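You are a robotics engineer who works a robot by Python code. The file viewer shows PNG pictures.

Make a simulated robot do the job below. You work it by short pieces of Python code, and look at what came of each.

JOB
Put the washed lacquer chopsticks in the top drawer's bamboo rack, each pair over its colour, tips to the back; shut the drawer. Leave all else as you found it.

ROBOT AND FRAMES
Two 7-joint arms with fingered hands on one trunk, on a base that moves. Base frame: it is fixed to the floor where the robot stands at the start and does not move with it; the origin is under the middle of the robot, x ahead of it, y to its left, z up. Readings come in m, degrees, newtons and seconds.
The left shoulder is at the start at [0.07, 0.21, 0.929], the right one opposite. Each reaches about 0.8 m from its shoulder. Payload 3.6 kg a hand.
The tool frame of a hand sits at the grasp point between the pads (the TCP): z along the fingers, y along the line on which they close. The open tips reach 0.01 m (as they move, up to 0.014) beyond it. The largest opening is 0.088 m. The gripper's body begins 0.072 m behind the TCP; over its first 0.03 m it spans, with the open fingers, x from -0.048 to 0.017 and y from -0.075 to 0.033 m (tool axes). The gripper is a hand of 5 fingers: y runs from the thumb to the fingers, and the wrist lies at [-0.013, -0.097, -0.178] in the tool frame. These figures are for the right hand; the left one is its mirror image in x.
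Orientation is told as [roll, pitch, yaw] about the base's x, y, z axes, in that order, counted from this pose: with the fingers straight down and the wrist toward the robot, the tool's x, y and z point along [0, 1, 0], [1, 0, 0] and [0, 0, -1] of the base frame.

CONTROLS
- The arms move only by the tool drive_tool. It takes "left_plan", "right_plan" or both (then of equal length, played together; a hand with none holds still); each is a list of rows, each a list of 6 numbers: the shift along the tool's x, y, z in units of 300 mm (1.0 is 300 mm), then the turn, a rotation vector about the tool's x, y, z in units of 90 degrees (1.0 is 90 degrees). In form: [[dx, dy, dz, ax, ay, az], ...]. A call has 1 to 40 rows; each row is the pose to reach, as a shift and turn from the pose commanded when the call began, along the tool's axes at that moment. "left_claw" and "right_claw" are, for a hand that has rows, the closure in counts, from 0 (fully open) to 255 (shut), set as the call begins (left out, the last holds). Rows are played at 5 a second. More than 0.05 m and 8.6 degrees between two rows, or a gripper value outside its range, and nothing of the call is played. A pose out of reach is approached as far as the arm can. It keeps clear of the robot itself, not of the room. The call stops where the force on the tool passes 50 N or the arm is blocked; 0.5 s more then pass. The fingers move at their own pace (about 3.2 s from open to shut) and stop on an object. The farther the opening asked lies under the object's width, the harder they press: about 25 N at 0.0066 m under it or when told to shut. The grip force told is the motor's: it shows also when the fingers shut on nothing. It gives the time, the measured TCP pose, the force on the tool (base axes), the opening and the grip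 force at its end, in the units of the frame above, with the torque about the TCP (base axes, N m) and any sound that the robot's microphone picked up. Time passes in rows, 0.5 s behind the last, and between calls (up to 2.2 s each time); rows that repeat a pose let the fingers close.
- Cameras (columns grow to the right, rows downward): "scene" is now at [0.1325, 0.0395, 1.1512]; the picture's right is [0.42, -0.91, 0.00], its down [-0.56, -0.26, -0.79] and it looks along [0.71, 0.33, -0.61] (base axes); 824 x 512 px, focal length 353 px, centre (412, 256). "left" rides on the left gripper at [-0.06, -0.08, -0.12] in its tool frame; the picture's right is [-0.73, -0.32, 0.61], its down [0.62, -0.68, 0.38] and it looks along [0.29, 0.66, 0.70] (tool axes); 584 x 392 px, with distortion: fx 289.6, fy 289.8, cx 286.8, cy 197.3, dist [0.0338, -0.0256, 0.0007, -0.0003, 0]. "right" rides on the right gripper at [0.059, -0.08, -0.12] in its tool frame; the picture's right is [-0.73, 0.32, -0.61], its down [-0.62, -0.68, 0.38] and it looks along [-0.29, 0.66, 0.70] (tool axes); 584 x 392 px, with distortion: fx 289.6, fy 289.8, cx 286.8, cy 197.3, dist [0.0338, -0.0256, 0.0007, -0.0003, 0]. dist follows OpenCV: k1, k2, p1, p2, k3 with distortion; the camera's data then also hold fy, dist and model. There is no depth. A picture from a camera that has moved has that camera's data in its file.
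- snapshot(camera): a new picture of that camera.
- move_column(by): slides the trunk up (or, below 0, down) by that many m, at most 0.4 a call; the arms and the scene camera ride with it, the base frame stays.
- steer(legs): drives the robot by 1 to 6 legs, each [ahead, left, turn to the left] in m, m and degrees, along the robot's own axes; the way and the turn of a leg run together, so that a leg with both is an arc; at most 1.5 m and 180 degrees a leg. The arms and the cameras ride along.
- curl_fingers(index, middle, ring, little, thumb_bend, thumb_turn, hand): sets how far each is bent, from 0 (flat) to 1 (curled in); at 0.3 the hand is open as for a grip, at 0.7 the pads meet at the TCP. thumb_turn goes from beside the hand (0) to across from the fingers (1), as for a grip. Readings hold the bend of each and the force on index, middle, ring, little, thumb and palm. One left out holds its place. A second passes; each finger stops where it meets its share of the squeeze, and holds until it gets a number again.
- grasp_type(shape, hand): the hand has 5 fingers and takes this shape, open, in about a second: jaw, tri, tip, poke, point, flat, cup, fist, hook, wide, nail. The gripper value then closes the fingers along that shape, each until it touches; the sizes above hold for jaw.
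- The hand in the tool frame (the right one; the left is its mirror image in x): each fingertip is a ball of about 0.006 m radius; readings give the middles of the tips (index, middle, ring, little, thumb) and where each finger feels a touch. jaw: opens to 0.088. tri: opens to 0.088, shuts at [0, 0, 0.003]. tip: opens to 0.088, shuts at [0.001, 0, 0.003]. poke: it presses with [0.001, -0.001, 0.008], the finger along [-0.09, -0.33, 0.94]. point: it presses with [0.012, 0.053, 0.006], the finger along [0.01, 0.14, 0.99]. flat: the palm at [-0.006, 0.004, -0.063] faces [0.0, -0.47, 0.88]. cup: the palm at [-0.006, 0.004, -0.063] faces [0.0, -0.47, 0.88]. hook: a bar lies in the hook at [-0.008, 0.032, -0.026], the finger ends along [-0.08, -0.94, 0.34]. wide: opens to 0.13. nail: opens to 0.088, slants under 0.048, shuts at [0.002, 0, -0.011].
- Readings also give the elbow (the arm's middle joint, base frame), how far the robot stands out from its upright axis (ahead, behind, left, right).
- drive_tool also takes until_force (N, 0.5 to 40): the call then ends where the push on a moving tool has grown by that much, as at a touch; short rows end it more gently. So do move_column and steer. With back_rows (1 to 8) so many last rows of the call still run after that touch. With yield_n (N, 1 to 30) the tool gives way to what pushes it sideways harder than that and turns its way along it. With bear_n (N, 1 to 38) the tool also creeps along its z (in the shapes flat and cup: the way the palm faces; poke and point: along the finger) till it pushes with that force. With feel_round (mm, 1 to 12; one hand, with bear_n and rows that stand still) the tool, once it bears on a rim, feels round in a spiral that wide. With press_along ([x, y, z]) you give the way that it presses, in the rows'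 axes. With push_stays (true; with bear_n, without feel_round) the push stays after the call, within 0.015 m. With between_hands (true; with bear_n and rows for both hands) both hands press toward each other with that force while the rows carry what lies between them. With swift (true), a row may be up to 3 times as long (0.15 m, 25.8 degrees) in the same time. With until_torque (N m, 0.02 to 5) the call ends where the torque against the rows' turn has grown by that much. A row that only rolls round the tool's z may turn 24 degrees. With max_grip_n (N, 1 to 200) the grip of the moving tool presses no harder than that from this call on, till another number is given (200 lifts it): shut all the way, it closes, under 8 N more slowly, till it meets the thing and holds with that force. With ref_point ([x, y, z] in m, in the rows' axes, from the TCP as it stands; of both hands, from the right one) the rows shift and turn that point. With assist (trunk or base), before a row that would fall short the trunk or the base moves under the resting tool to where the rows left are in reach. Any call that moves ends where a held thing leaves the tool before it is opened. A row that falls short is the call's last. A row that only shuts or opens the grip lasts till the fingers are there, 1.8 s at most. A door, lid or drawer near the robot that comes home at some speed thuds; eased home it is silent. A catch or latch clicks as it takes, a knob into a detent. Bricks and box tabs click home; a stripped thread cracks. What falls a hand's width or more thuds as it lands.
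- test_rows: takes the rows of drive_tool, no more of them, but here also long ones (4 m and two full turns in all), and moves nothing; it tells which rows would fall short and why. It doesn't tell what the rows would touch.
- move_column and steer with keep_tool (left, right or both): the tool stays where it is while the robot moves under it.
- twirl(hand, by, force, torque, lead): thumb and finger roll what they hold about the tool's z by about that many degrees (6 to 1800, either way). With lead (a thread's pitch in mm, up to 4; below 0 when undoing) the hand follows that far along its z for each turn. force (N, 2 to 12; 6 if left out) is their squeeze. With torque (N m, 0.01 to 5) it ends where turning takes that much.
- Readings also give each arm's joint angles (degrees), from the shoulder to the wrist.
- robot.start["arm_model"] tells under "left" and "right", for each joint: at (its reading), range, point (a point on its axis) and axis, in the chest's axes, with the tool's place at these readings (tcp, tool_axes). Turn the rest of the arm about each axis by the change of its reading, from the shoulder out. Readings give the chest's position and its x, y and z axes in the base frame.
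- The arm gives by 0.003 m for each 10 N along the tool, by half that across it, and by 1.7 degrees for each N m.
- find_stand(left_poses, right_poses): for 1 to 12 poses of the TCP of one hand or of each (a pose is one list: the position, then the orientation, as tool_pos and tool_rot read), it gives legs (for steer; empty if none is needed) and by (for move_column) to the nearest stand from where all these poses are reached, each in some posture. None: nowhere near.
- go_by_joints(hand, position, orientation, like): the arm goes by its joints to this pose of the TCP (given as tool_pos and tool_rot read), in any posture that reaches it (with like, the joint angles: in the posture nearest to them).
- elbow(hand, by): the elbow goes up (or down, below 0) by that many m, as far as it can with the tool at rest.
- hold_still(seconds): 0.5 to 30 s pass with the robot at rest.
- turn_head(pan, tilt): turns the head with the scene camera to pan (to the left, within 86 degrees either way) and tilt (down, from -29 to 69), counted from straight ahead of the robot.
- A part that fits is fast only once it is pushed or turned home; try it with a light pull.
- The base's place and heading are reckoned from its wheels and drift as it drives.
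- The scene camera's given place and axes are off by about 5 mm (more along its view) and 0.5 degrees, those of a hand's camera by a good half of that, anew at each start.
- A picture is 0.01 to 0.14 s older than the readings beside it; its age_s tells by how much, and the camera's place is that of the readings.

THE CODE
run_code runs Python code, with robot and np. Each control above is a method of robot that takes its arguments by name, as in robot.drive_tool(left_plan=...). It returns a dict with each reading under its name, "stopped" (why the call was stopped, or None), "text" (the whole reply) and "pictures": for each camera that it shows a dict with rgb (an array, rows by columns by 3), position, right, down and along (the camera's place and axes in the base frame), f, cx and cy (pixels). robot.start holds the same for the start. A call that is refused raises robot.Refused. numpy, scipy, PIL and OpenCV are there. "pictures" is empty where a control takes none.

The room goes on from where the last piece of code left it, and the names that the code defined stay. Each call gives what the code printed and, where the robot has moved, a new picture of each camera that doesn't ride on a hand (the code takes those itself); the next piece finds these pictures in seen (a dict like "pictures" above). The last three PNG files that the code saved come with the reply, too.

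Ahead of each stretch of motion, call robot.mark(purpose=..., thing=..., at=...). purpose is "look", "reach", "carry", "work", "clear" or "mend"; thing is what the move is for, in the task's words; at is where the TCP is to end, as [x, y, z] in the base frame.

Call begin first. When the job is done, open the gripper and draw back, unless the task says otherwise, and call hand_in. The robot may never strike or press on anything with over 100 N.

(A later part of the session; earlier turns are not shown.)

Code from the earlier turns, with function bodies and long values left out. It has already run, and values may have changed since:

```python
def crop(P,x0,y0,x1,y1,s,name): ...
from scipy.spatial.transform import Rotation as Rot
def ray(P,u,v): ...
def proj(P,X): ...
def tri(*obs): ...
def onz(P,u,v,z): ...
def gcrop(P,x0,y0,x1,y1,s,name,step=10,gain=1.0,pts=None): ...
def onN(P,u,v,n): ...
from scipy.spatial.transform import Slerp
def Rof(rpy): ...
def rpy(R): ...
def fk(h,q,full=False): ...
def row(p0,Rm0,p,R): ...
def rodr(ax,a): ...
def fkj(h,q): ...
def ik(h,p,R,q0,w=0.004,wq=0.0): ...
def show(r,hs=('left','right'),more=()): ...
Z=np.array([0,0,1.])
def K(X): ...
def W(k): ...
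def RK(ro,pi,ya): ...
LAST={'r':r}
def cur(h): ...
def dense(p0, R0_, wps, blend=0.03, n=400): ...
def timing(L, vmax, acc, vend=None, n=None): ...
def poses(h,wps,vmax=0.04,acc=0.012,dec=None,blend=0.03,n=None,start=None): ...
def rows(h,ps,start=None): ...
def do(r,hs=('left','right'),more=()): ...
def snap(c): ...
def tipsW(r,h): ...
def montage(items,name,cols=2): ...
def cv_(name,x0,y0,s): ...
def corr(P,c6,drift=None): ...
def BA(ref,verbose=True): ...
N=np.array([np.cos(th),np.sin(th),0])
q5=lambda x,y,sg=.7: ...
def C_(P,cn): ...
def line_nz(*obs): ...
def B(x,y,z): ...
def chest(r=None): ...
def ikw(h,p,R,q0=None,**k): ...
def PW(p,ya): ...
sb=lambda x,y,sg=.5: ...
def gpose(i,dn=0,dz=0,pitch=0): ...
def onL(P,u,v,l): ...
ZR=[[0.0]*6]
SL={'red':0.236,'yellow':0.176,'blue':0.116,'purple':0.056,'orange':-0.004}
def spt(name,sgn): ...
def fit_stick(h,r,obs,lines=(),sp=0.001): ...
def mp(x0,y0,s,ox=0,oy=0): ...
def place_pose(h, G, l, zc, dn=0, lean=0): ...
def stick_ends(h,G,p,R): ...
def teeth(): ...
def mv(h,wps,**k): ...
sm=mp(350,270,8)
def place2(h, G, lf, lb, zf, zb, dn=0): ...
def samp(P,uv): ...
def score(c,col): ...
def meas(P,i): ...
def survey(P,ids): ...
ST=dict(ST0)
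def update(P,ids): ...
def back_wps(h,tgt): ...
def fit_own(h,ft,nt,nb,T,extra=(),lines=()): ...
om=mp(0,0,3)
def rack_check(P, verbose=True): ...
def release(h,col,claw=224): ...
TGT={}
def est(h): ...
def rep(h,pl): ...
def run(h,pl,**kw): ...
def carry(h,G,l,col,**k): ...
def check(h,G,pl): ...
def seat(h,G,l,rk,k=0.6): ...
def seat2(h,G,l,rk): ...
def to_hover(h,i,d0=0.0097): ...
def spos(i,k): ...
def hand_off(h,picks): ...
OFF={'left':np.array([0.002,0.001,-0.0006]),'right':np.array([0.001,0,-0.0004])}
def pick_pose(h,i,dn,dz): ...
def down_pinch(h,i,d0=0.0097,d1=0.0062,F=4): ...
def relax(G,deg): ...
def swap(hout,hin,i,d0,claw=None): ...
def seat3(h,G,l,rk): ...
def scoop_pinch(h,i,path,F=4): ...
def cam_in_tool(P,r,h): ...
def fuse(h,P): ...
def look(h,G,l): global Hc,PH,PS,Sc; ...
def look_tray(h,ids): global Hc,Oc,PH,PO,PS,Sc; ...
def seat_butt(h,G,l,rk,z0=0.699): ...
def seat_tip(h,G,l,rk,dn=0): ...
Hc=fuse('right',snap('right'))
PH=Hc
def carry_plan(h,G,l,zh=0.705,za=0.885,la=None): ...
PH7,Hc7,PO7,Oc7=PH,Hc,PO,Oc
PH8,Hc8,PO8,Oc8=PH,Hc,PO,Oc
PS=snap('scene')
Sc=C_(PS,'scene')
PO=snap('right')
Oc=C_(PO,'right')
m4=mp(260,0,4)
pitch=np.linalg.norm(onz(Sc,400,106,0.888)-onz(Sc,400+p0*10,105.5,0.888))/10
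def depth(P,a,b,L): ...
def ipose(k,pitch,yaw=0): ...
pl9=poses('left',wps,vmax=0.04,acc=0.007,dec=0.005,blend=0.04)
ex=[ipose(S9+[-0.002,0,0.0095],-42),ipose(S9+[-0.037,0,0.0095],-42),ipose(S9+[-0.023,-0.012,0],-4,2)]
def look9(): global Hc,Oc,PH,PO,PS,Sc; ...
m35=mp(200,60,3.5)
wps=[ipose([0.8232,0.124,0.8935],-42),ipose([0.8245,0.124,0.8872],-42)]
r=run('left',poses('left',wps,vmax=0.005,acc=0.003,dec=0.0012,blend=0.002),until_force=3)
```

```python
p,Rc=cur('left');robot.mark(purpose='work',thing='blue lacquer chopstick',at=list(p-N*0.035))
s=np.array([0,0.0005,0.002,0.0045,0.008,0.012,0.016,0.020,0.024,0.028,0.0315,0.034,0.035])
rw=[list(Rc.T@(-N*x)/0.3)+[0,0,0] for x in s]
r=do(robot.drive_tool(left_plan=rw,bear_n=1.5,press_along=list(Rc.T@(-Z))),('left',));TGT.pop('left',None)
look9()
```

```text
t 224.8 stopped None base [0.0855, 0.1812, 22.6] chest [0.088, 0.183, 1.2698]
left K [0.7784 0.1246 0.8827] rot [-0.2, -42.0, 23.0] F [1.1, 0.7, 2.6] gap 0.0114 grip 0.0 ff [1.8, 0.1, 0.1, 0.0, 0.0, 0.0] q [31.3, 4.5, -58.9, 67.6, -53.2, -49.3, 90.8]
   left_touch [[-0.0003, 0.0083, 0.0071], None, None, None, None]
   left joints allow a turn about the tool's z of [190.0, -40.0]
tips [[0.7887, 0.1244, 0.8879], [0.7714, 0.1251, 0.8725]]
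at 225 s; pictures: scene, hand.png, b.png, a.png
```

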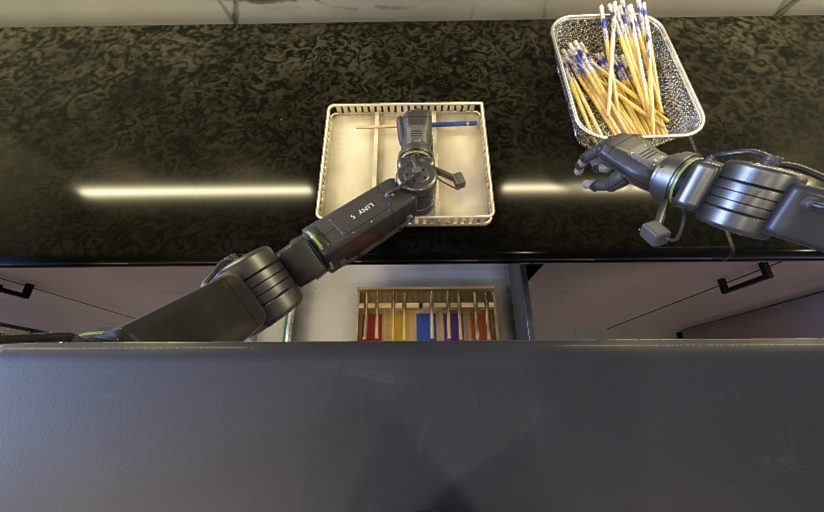

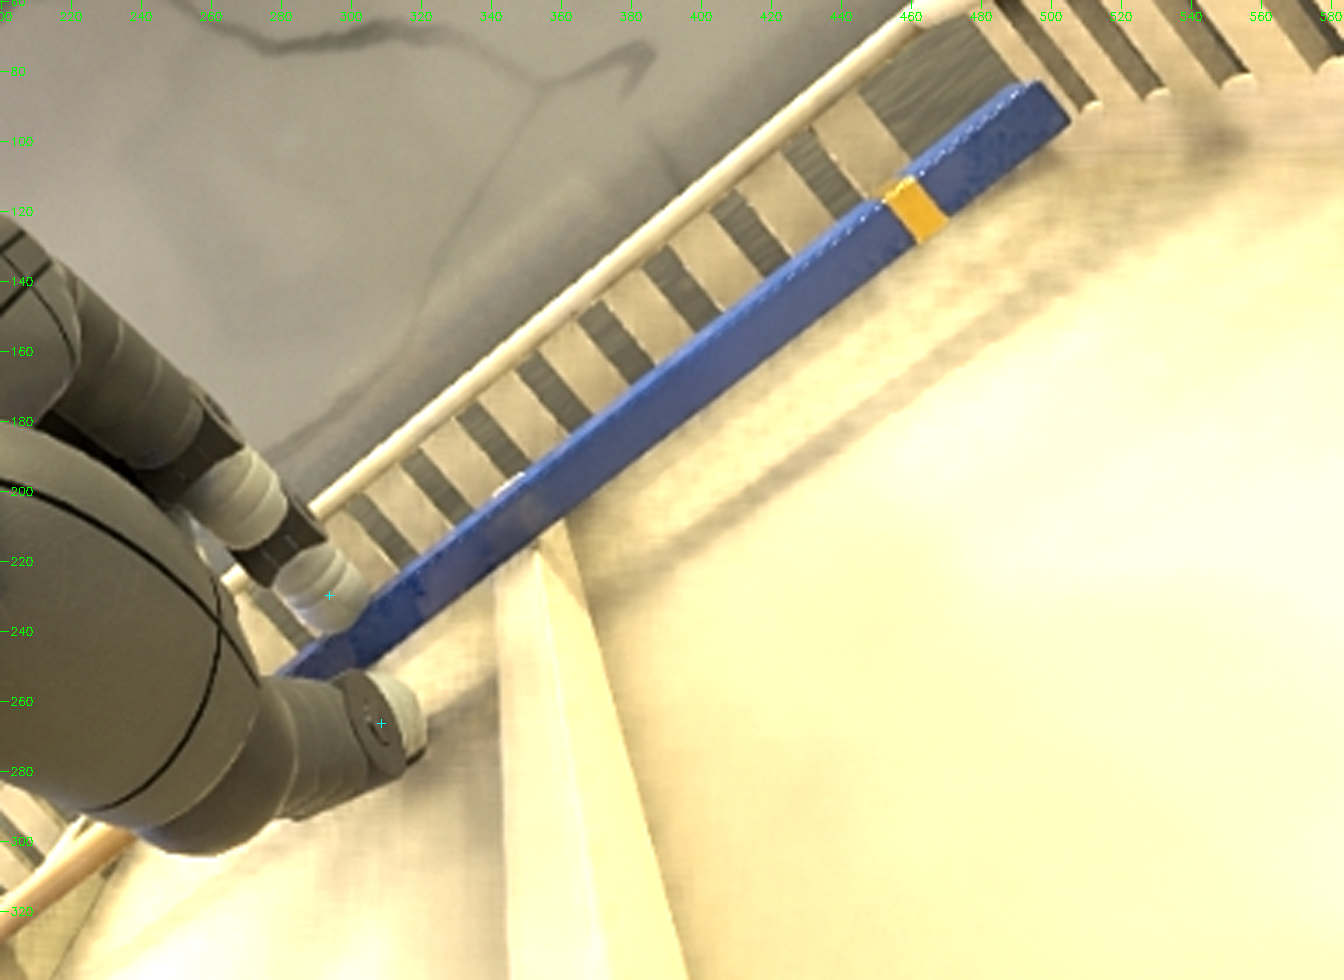

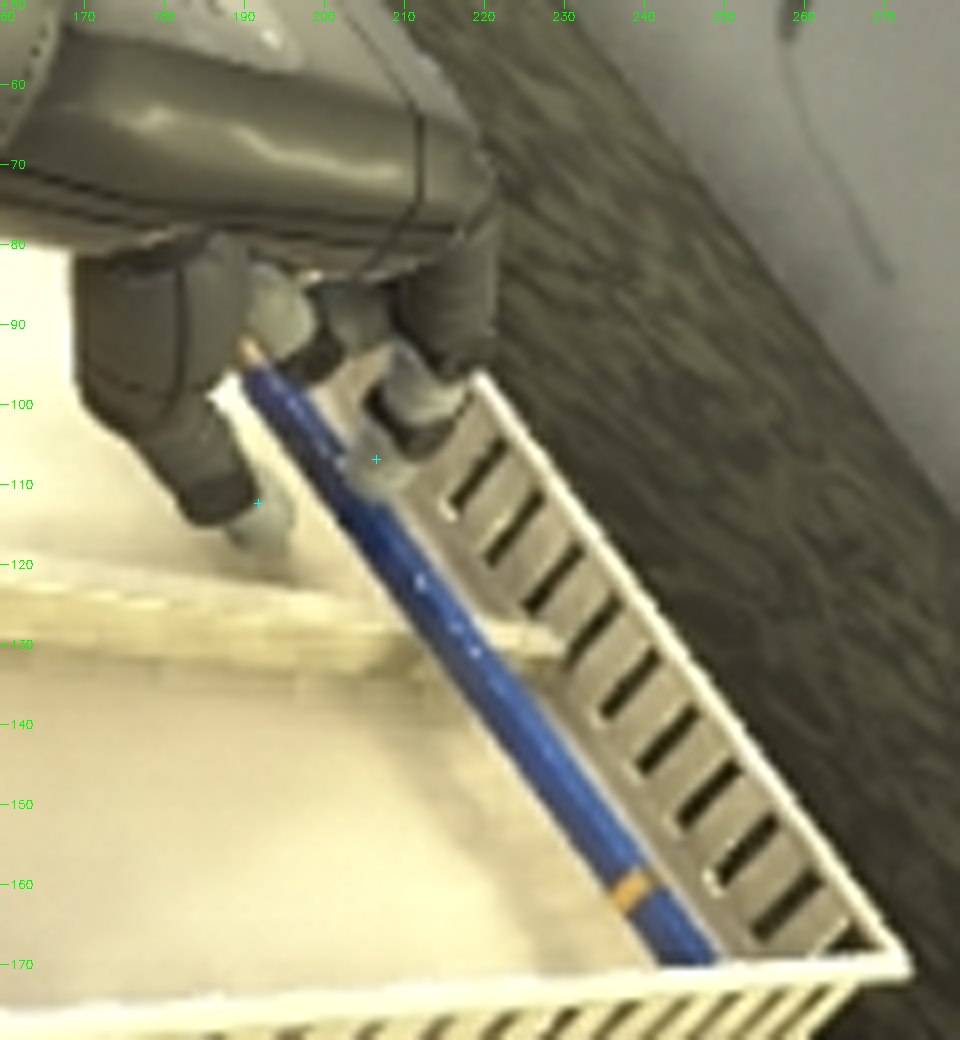

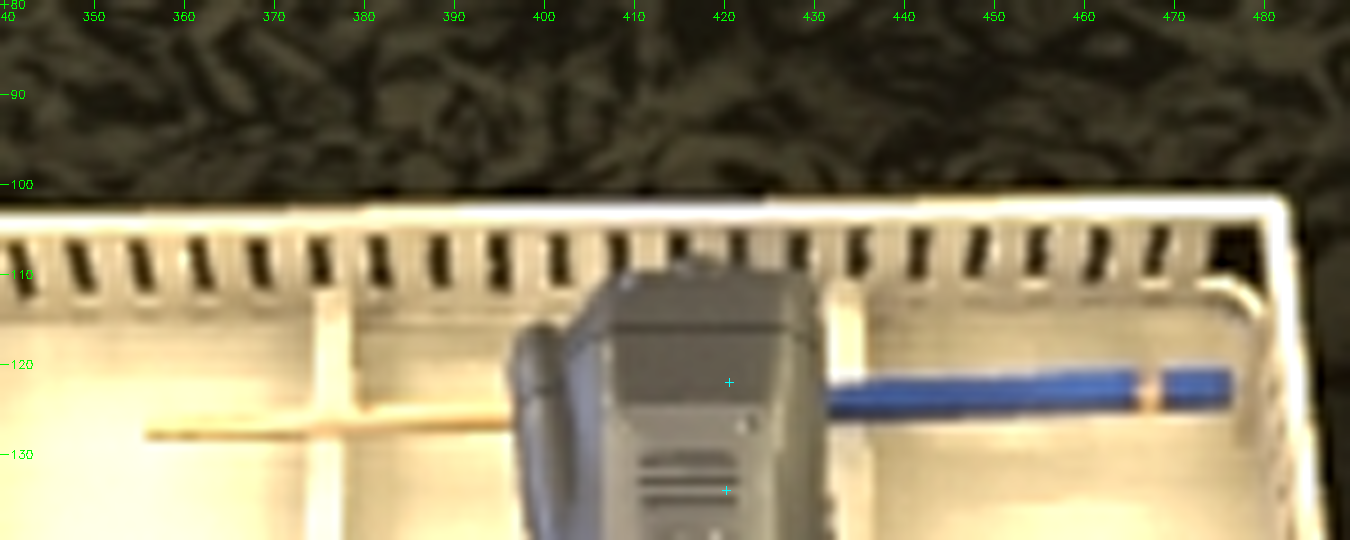

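```python
ST[9]=(K(onz(Sc,476.3,122.5,0.8807)),K(onz(Sc,355.6,127.5,0.8807)));print(ST[9],gpose(9))
OFF['left']=np.array([0.0024,0.001,-0.0012])
LAST['r']['left_fingertips'][0]=[0,0.0118,0.0038]
p,Rc=cur('left')
a=pick_pose('left',9,0.0115,0.012);b=pick_pose('left',9,0.0115,0.0)
sl=Slerp([0,1],Rot.from_matrix([Rc,a[1]]));ix=np.array([0,0.0118,0.0038]);t0=p+Rc@ix+Z*0.0045;t1=a[0]+a[1]@ix
pl=[(p+Z*0.002,Rc)]
for f in (0.02,0.1,0.25,0.43,0.61,0.78,0.91,0.98):
    R_=sl(f).as_matrix();pl.append((t0+(t1-t0)*f-R_@ix,R_))
pl+=[(a[0]+(b[0]-a[0])*f,a[1]) for f in(0.2,0.55,0.85,1)]
print([K(p_+R_@ix).round(4).tolist() for p_,R_ in pl])
robot.mark(purpose='reach',thing='blue lacquer chopstick',at=list(b[0]))
r=run('left',pl)
look_tray('left',[9]);print('tips',K(tipsW(LAST['r'],'left')[[0,4]]).round(4).tolist())
gcrop(PO,160,50,280,180,8,'other.png',step=10)
```

```text
(array([0.7924, 0.0095, 0.8807]), array([0.7828, 0.2577, 0.8807])) (array([0.7885, 0.1124, 0.8807]), np.float64(2.2161240372022557))
[[0.7897, 0.1247, 0.8898], [0.79, 0.1245, 0.8923], [0.791, 0.1236, 0.8922], [0.7929, 0.1219, 0.8921], [0.7952, 0.1198, 0.892], [0.7974, 0.1178, 0.8918], [0.7996, 0.1159, 0.8917], [0.8012, 0.1145, 0.8916], [0.8021, 0.1137, 0.8915], [0.8024, 0.1134, 0.8891], [0.8024, 0.1134, 0.8849], [0.8024, 0.1134, 0.8813], [0.8024, 0.1134, 0.8795]]
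t 228.5 stopped None base [0.0855, 0.1812, 22.6] chest [0.0888, 0.1833, 1.2698]
left K [0.7909 0.1124 0.8819] rot [0.0, -4.1, 27.0] F [-0.4, 0.6, -0.6] gap 0.0118 grip 0.0 ff [0.1, 0.0, 0.0, 0.0, 0.1, 0.0] q [51.7, -0.9, -62.5, 55.1, 8.4, -63.5, 61.3]
   left joints allow a turn about the tool's z of [70.0, -30.0]
left rows 13 err mm [ 0.5512 -0.0712 -0.5676] deg [ 0.0079 -0.0997 -0.3161] tips [[-0.0008, 0.0109, 0.0032], [0.0005, -0.0121, 0.0029]] elbow [0.4653 0.3173 1.0919]
tips [[0.8025, 0.1124, 0.8797], [0.7795, 0.1119, 0.8784]]
at 228 s; pictures: scene, hand.png, other.png
```

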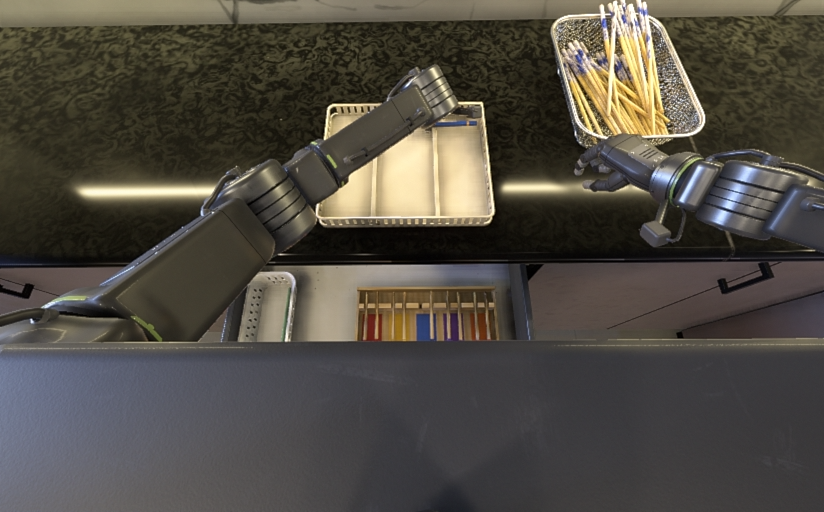

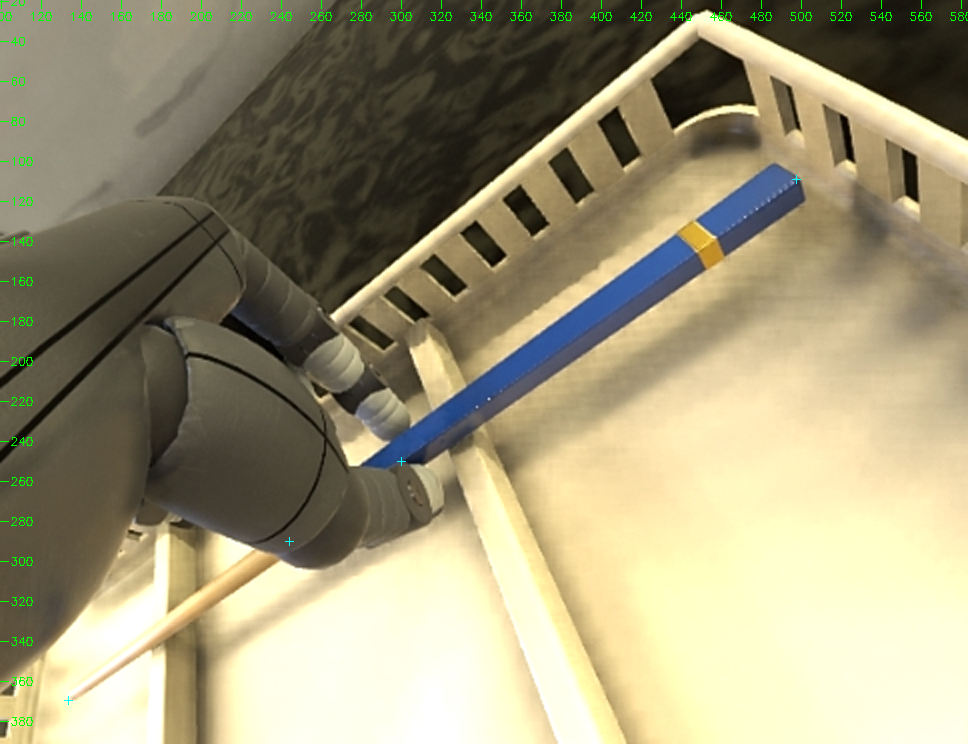

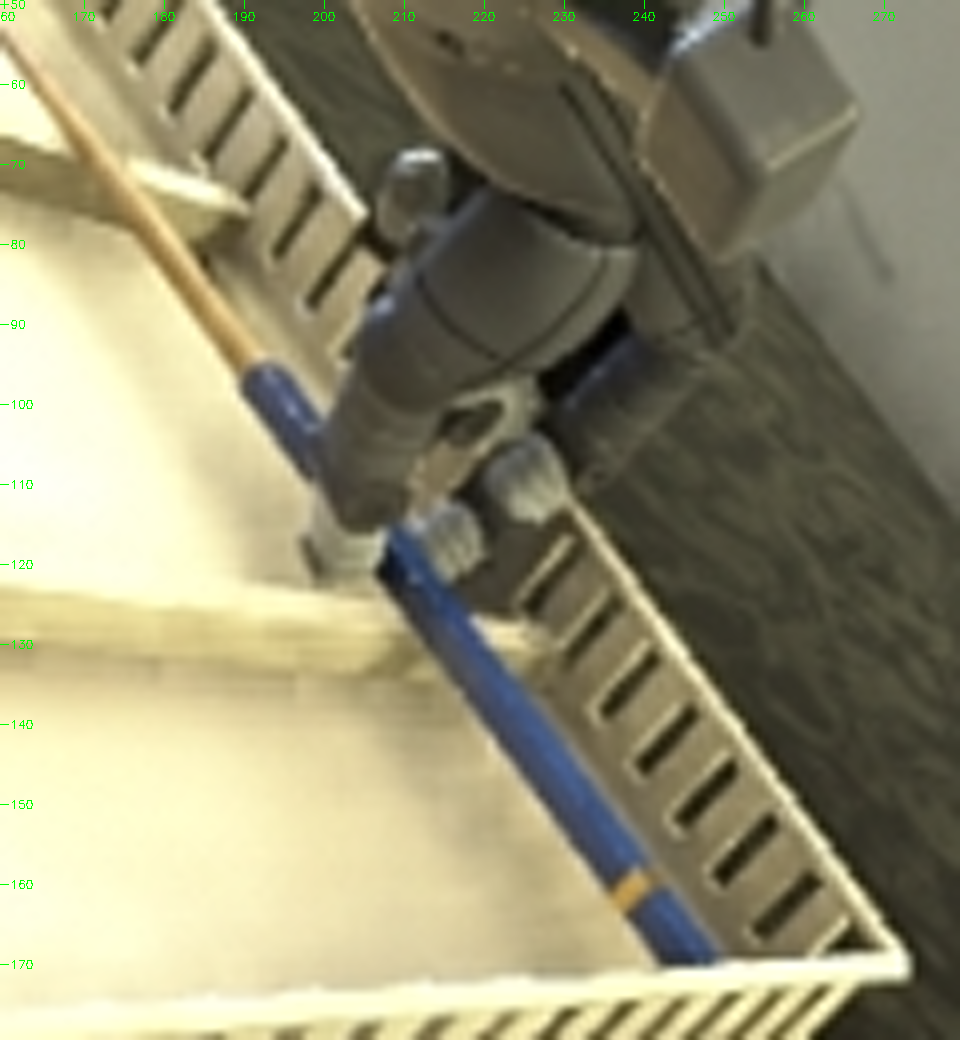

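```python
r=do(robot.drive_tool(left_plan=ZR,left_claw=255,max_grip_n=4),('left',),('left_fingertips',))
look_tray('left',[9]);gcrop(PH,100,20,584,392,3,'hand.png',step=20)
```

```text
t 229.7 stopped None base [0.0855, 0.1812, 22.6] chest [0.0888, 0.1832, 1.2698]
left K [0.7909 0.1124 0.882 ] rot [0.0, -4.1, 27.0] F [-0.1, 0.3, -0.1] gap 0.0053 grip 3.8 ff [3.9, 0.1, 0.1, 0.0, 3.9, 0.1] q [51.7, -0.9, -62.5, 55.1, 8.4, -63.6, 61.3]
   left_mean force [-0.01, 0.08, 0.38]
   left_touch [[-0.0005, 0.0043, 0.0024], None, None, None, [0.0003, -0.0034, 0.0018]]
   right_mean force [0.23, 0.12, -0.29]
   left joints allow a turn about the tool's z of [70.0, -30.0]
left_fingertips [[-0.0006, 0.0071, 0.003], [0.0066, -0.0033, -0.0452], [0.0212, -0.0058, -0.0509], [0.0296, -0.0069, -0.0558], [0.0006, -0.0088, 0.0016]]
at 230 s; pictures: scene, other.png, hand.png
```

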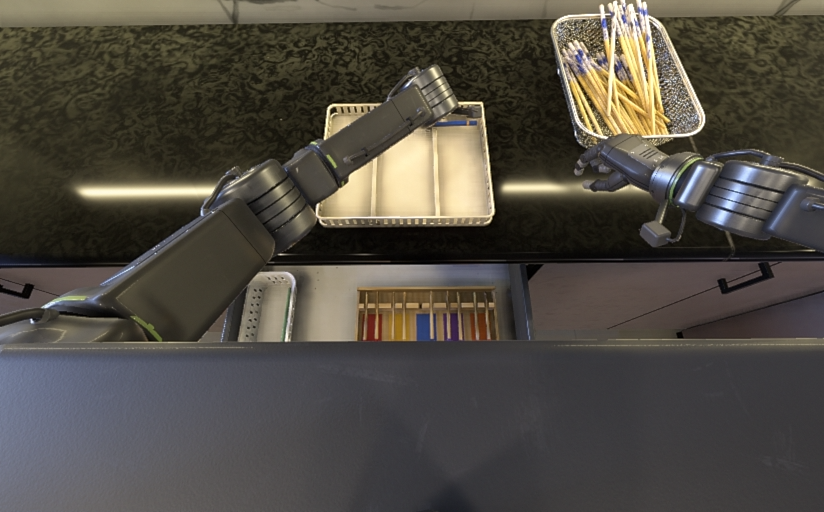

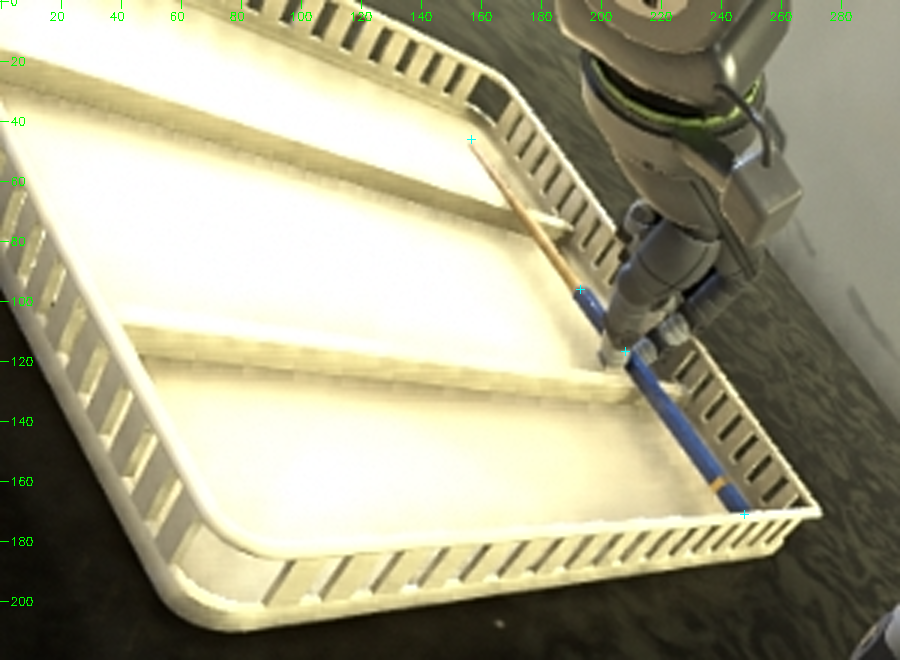

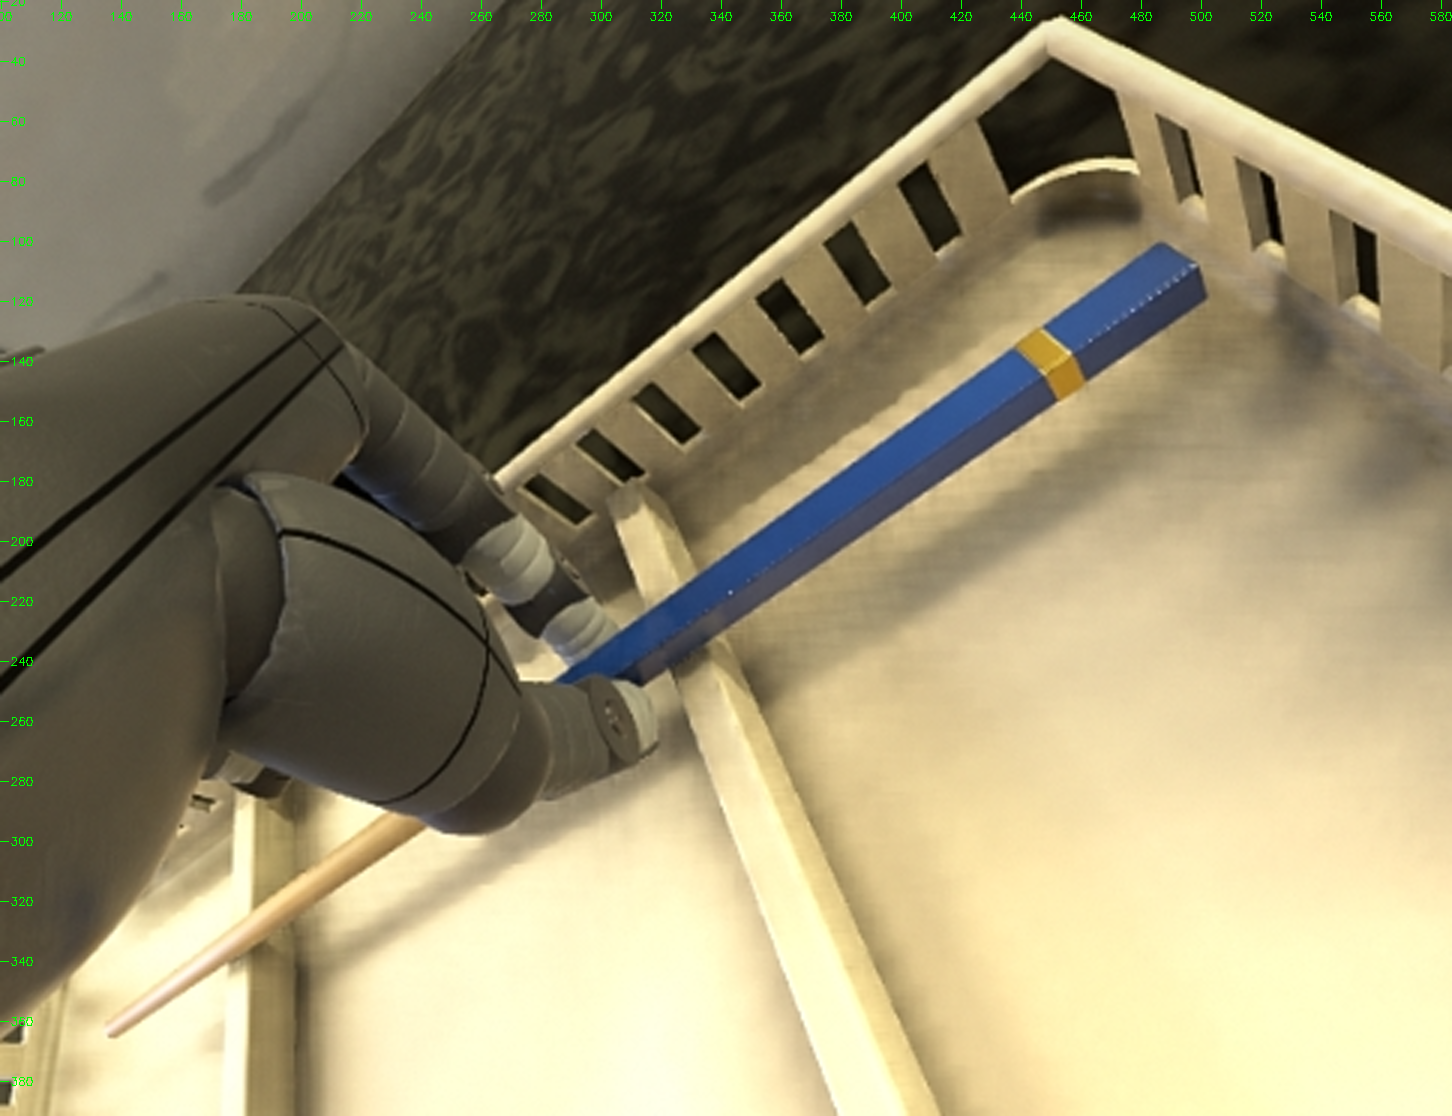

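```python
G=fit_own('left',(1161,241),(1200,265),(1208,298),(107,1033),extra=[(Oc,'T',*om(471,143),1.5)])
lt=SL['blue']+0.012
r=carry('left',G,lt,'blue')
if r: rk=rack_check(Hc)
```

```text
E [-102.3258   -5.1387    1.9773] T [146.1988   6.5121   3.0747] rot [ 3.4997 -0.1708  2.6909] res [-0.7 -0.9  0.3  0.1  0.3  0.8  0.1  0.3  1.1 -0.2 -0.5 -0.1  0.3]
ends (array([0.7942, 0.0099, 0.8798]), array([0.7868, 0.2586, 0.8799]))
t 236.4 stopped None base [0.0855, 0.1812, 22.6] chest [0.0867, 0.1832, 1.2695]
left K [0.3452 0.127  0.7086] rot [0.2, -3.4, -64.5] F [0.5, 0.2, -0.1] gap 0.0052 grip 4.3 ff [3.9, 0.0, 0.0, 0.0, 3.9, 0.1] q [25.4, 33.1, -98.7, 100.9, 20.0, -26.2, 2.9]
   left_touch [[-0.0014, 0.004, 0.0033], None, None, None, [-0.0008, -0.0043, 0.0026]]
   left joints allow a turn about the tool's z of [30.0, -90.0]
left rows 27 err mm [ 1.3653 -0.3185  1.1545] deg [ 0.1077 -0.1061  0.2177] tips [[-0.0006, 0.0071, 0.003], [0.0006, -0.0088, 0.0016]] elbow [0.3329 0.4902 1.0218]
ends [[0.2432, 0.127, 0.7054], [0.492, 0.1279, 0.7063]]
rack seen off by n, l front, l back, bias (mm) [ 1.362  -0.2128 -0.4574  0.4766] 29 26.0
at 236 s; pictures: scene, hand.png, a.png
```

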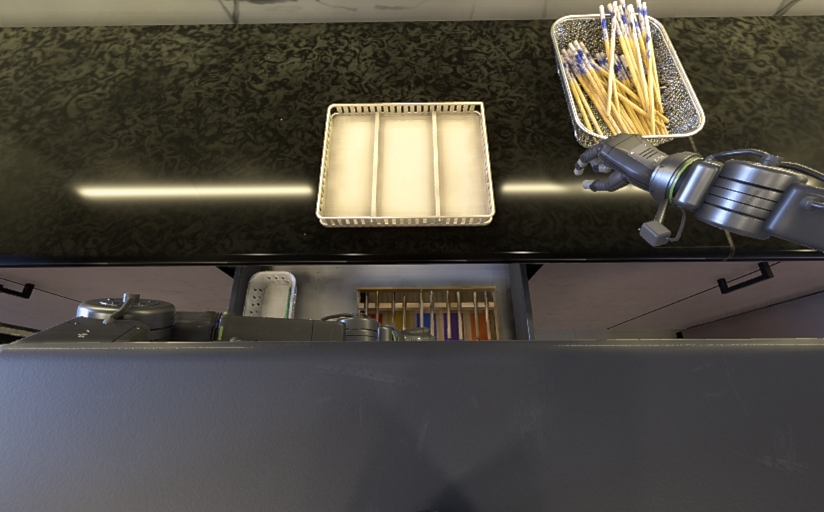

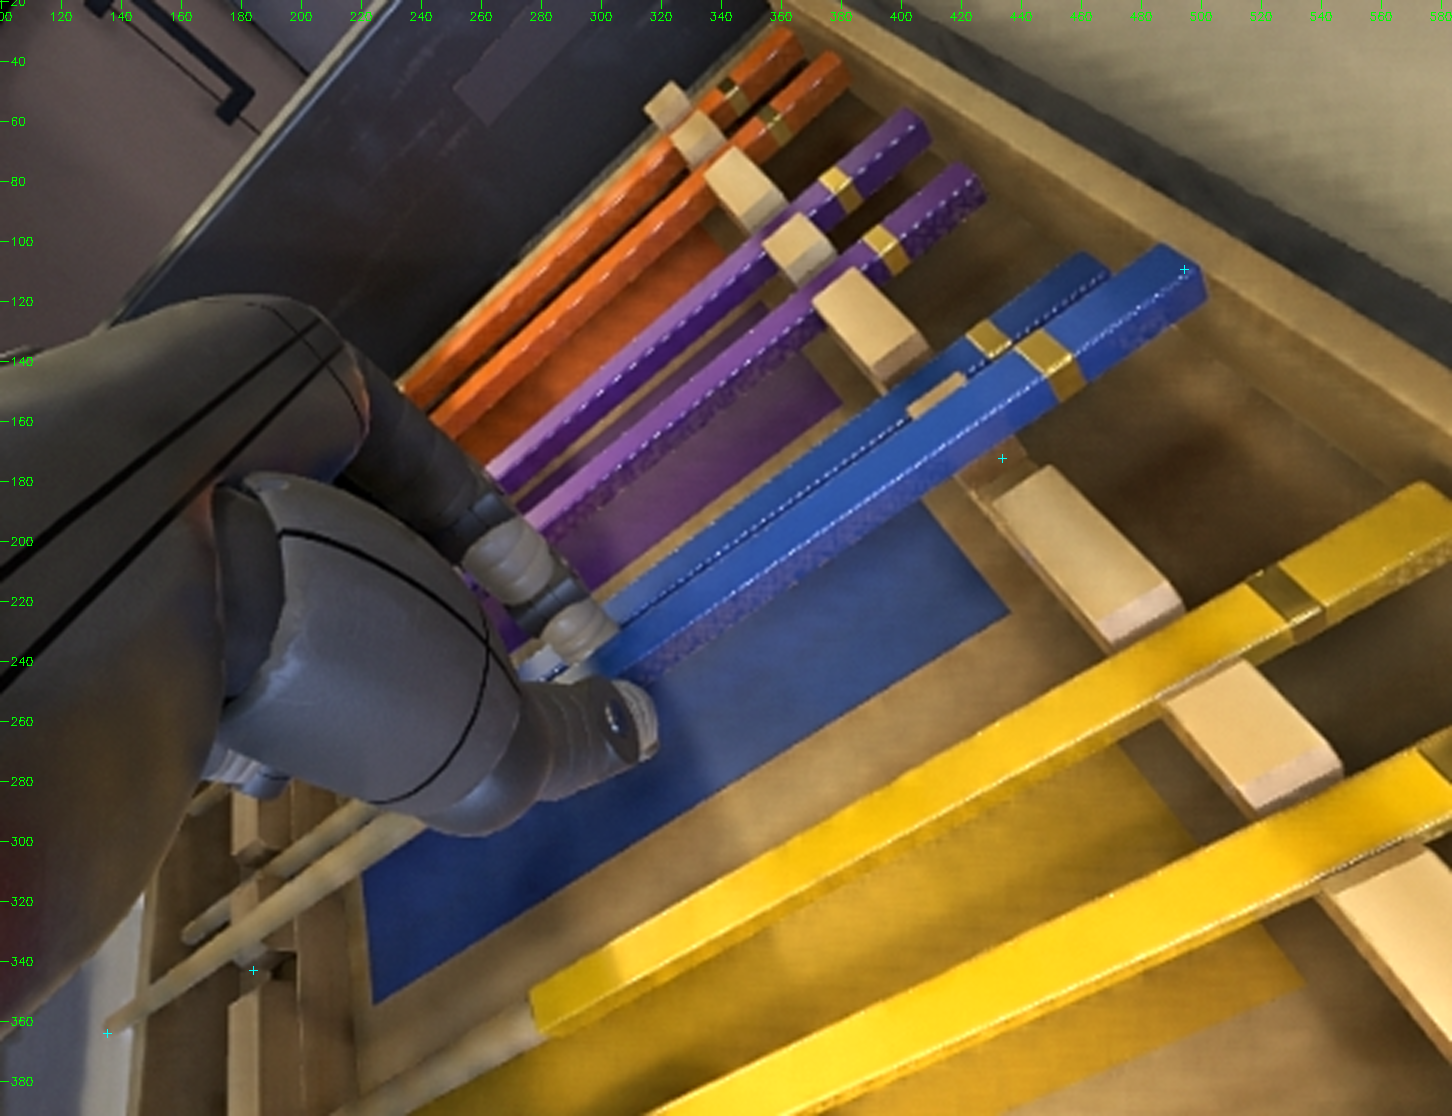

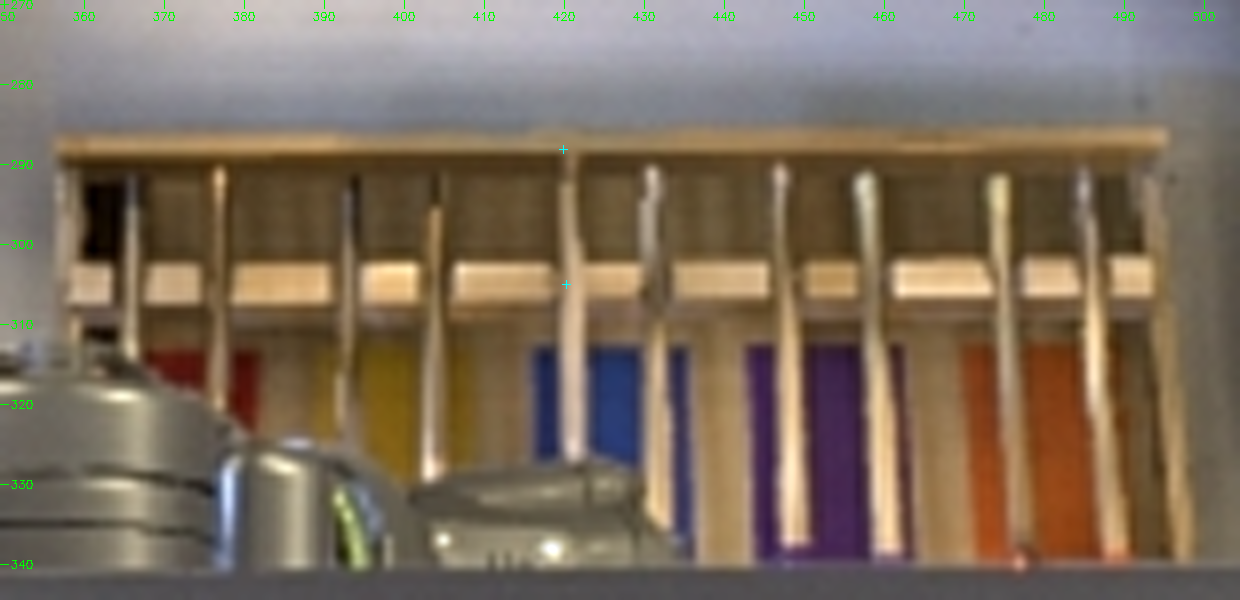

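```python
G=fit_own('left',(1161,241),(1200,265),(1208,298),(107,1031),lines=[(Sc,*sm(569,170),.001),(Sc,*sm(575,450),.001)])
m3=mp(100,20,3)
e=[K(onz(Hc,*m3(*q),0.6935)) for q in [(993,505),(1047,464),(908,405),(957,372),(229,1005),(257,985)]];print(np.round(e,4))
lf=(e[0][1]+e[1][1])/2-0.00625;lb=(e[4][1]+e[5][1])/2-0.0047;print(lf,lb)
lf=np.clip((lf+0.1273)/2,0.126,0.128)+0.0005;lb=np.clip((lb+0.1273)/2,0.126,0.128)+0.0005;dn=0.0005
wps=[place2('left',G,lf,lb,0.700,0.7015,dn),place2('left',G,lf,lb,0.6905,0.696,dn),place2('left',G,lf,lb,0.6865,0.6875,dn)]
r=run('left',poses('left',wps,vmax=0.005,acc=0.003,dec=0.002,blend=0.002),until_force=3);look('left',G,lt)
```

```text
E [-102.3789   -5.0554    2.1117] T [146.1128   7.3002   2.9262] rot [ 3.6148 -0.0978  2.8515] res [-0.6 -0.9  0.3  0.1  0.3  0.8  0.  -0.5  0.6  1.1 -0.9 -0.1  0.3]
ends (array([0.2431, 0.1269, 0.7053]), array([0.4919, 0.1271, 0.7065]))
[[0.2794 0.1334 0.6935]
 [0.2701 0.1327 0.6935]
 [0.279  0.1082 0.6935]
 [0.2699 0.1087 0.6935]
 [0.4662 0.1312 0.6935]
 [0.4564 0.131  0.6935]]
0.1268144277929841 0.1264197494535885
t 238.0 stopped None base [0.0855, 0.1812, 22.6] chest [0.0866, 0.1831, 1.2696]
left K [0.3433 0.126  0.6878] rot [0.3, -3.8, -64.5] F [0.5, 0.3, 3.0] gap 0.0043 grip 4.5 ff [3.8, 0.0, 0.0, 0.0, 3.7, 0.0] q [24.1, 31.6, -98.9, 96.2, 19.3, -22.5, 2.3]
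   left_touch [[-0.0014, 0.0031, 0.0032], None, None, None, [-0.0004, -0.0038, 0.0026]]
   left joints allow a turn about the tool's z of [30.0, -80.0]
left rows 6 err mm [-1.1194 -1.2138 -1.5209] deg [-0.1696  0.0117  0.1278] tips [[-0.0006, 0.0071, 0.003], [0.0006, -0.0088, 0.0016]] elbow [0.3303 0.4839 1.0145]
ends [[0.2401, 0.1258, 0.6851], [0.4889, 0.1262, 0.6868]]
at 238 s; pictures: scene, hand.png, a.png
```

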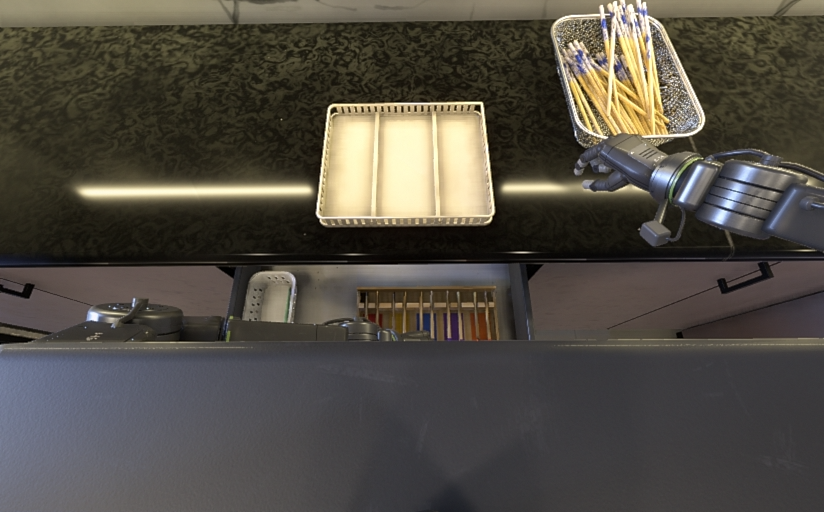

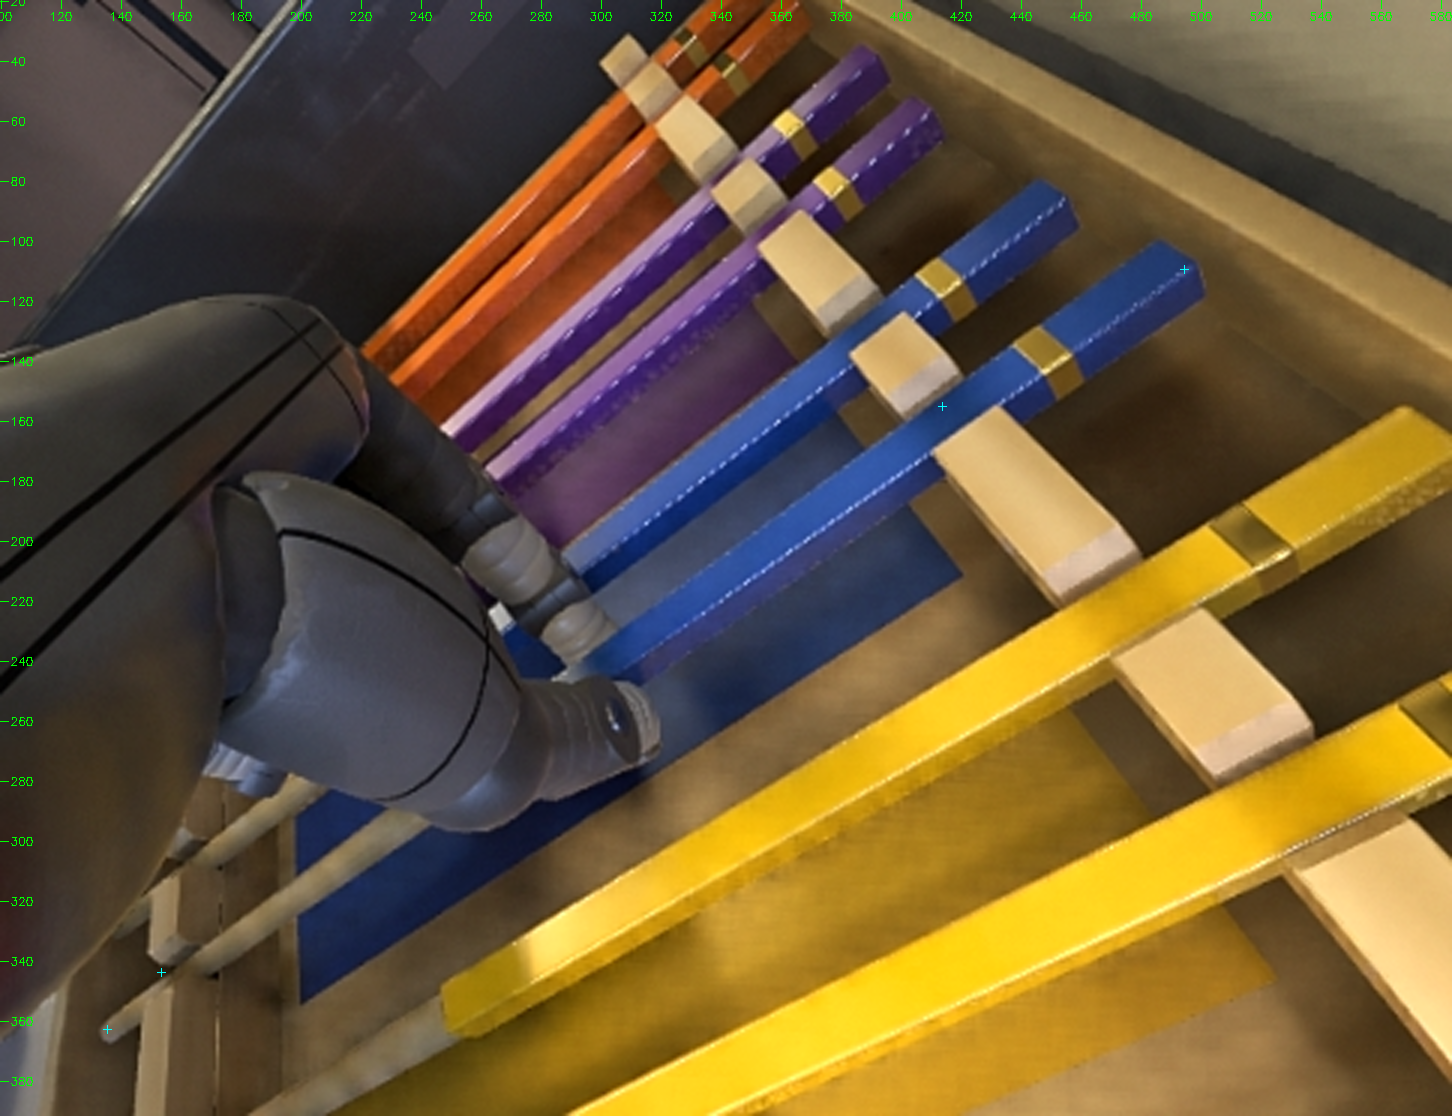

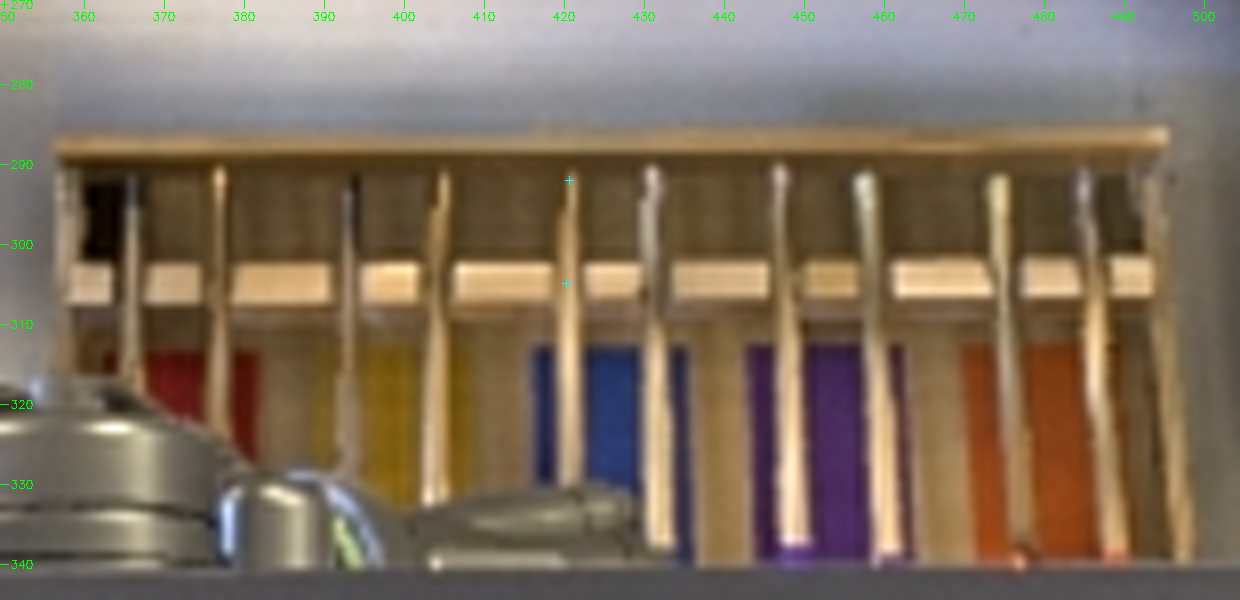

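```python
r,ok=release('left','blue',224);print(ok)
print(robot.start['chest position'])
BK=0.26
for pit,ya in ((-42,0),(-42,-10),(-35,0)):
    RP=RK(0,pit,ya);p,Rc=cur('left');sl=Slerp([0,1],Rot.from_matrix([Rc,RP]))
    wo=[(p+Z*0.045,Rc),(W([0.36,0.15,0.82]),sl(0.25).as_matrix()),(W([0.395,0.205,0.875]),RP)]
    po=poses('left',wo,vmax=0.035,acc=0.007,dec=0.006,blend=0.04)
    virt=[(W([n+BK,0.205,z]),RP) for n,z in [(0.125,0.78),(0.13,0.73),(0.2,0.73),(0.3,0.73),(0.4,0.73),(0.48,0.73)]]
    print(pit,ya,len(po),robot.test_rows(left_plan=rows('left',po+virt,est('left')))['text'][:500])
from PIL import Image
Image.fromarray(robot.start['pictures']['scene']['rgb']).save('a.png')
```

```text
t 239.5 stopped None base [0.0855, 0.1812, 22.6] chest [0.0867, 0.1832, 1.2695]
left K [0.3418 0.126  0.6868] rot [0.3, -3.7, -64.5] F [-0.6, -0.7, 1.0] gap 0.009 grip 0.0 ff [0.1, 0.0, 0.0, 0.0, 0.1, 0.0] q [24.1, 31.5, -99.0, 96.0, 19.4, -22.4, 2.3]
   left_mean force [-0.06, -0.06, 0.75]
   right_mean force [0.16, -0.09, -0.07]
   left joints allow a turn about the tool's z of [30.0, -80.0]
tips [[-0.0009, 0.0102, 0.0035], [-0.0002, -0.0119, 0.0034]]
True
[0.0003, 0.0006, 0.9287]
-42 0 22 every row is in reach
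left fingertips at the last pose, as now bent (base frame): [[0.615, 0.476, 0.735], [0.575, 0.468, 0.759], [0.564, 0.479, 0.763], [0.556, 0.486, 0.765], [0.599, 0.47, 0.72]]
-42 -10 20 every row is in reach
left fingertips at the last pose, as now bent (base frame): [[0.616, 0.474, 0.735], [0.575, 0.473, 0.759], [0.566, 0.486, 0.763], [0.559, 0.494, 0.765], [0.598, 0.471, 0.72]]
-35 0 21 every row is in reach
left fingertips at the last pose, as now bent (base frame): [[0.616, 0.476, 0.733], [0.578, 0.469, 0.762], [0.568, 0.48, 0.767], [0.56, 0.488, 0.77], [0.598, 0.47, 0.721]]
at 239 s; pictures: scene, rel.png, a.png
```

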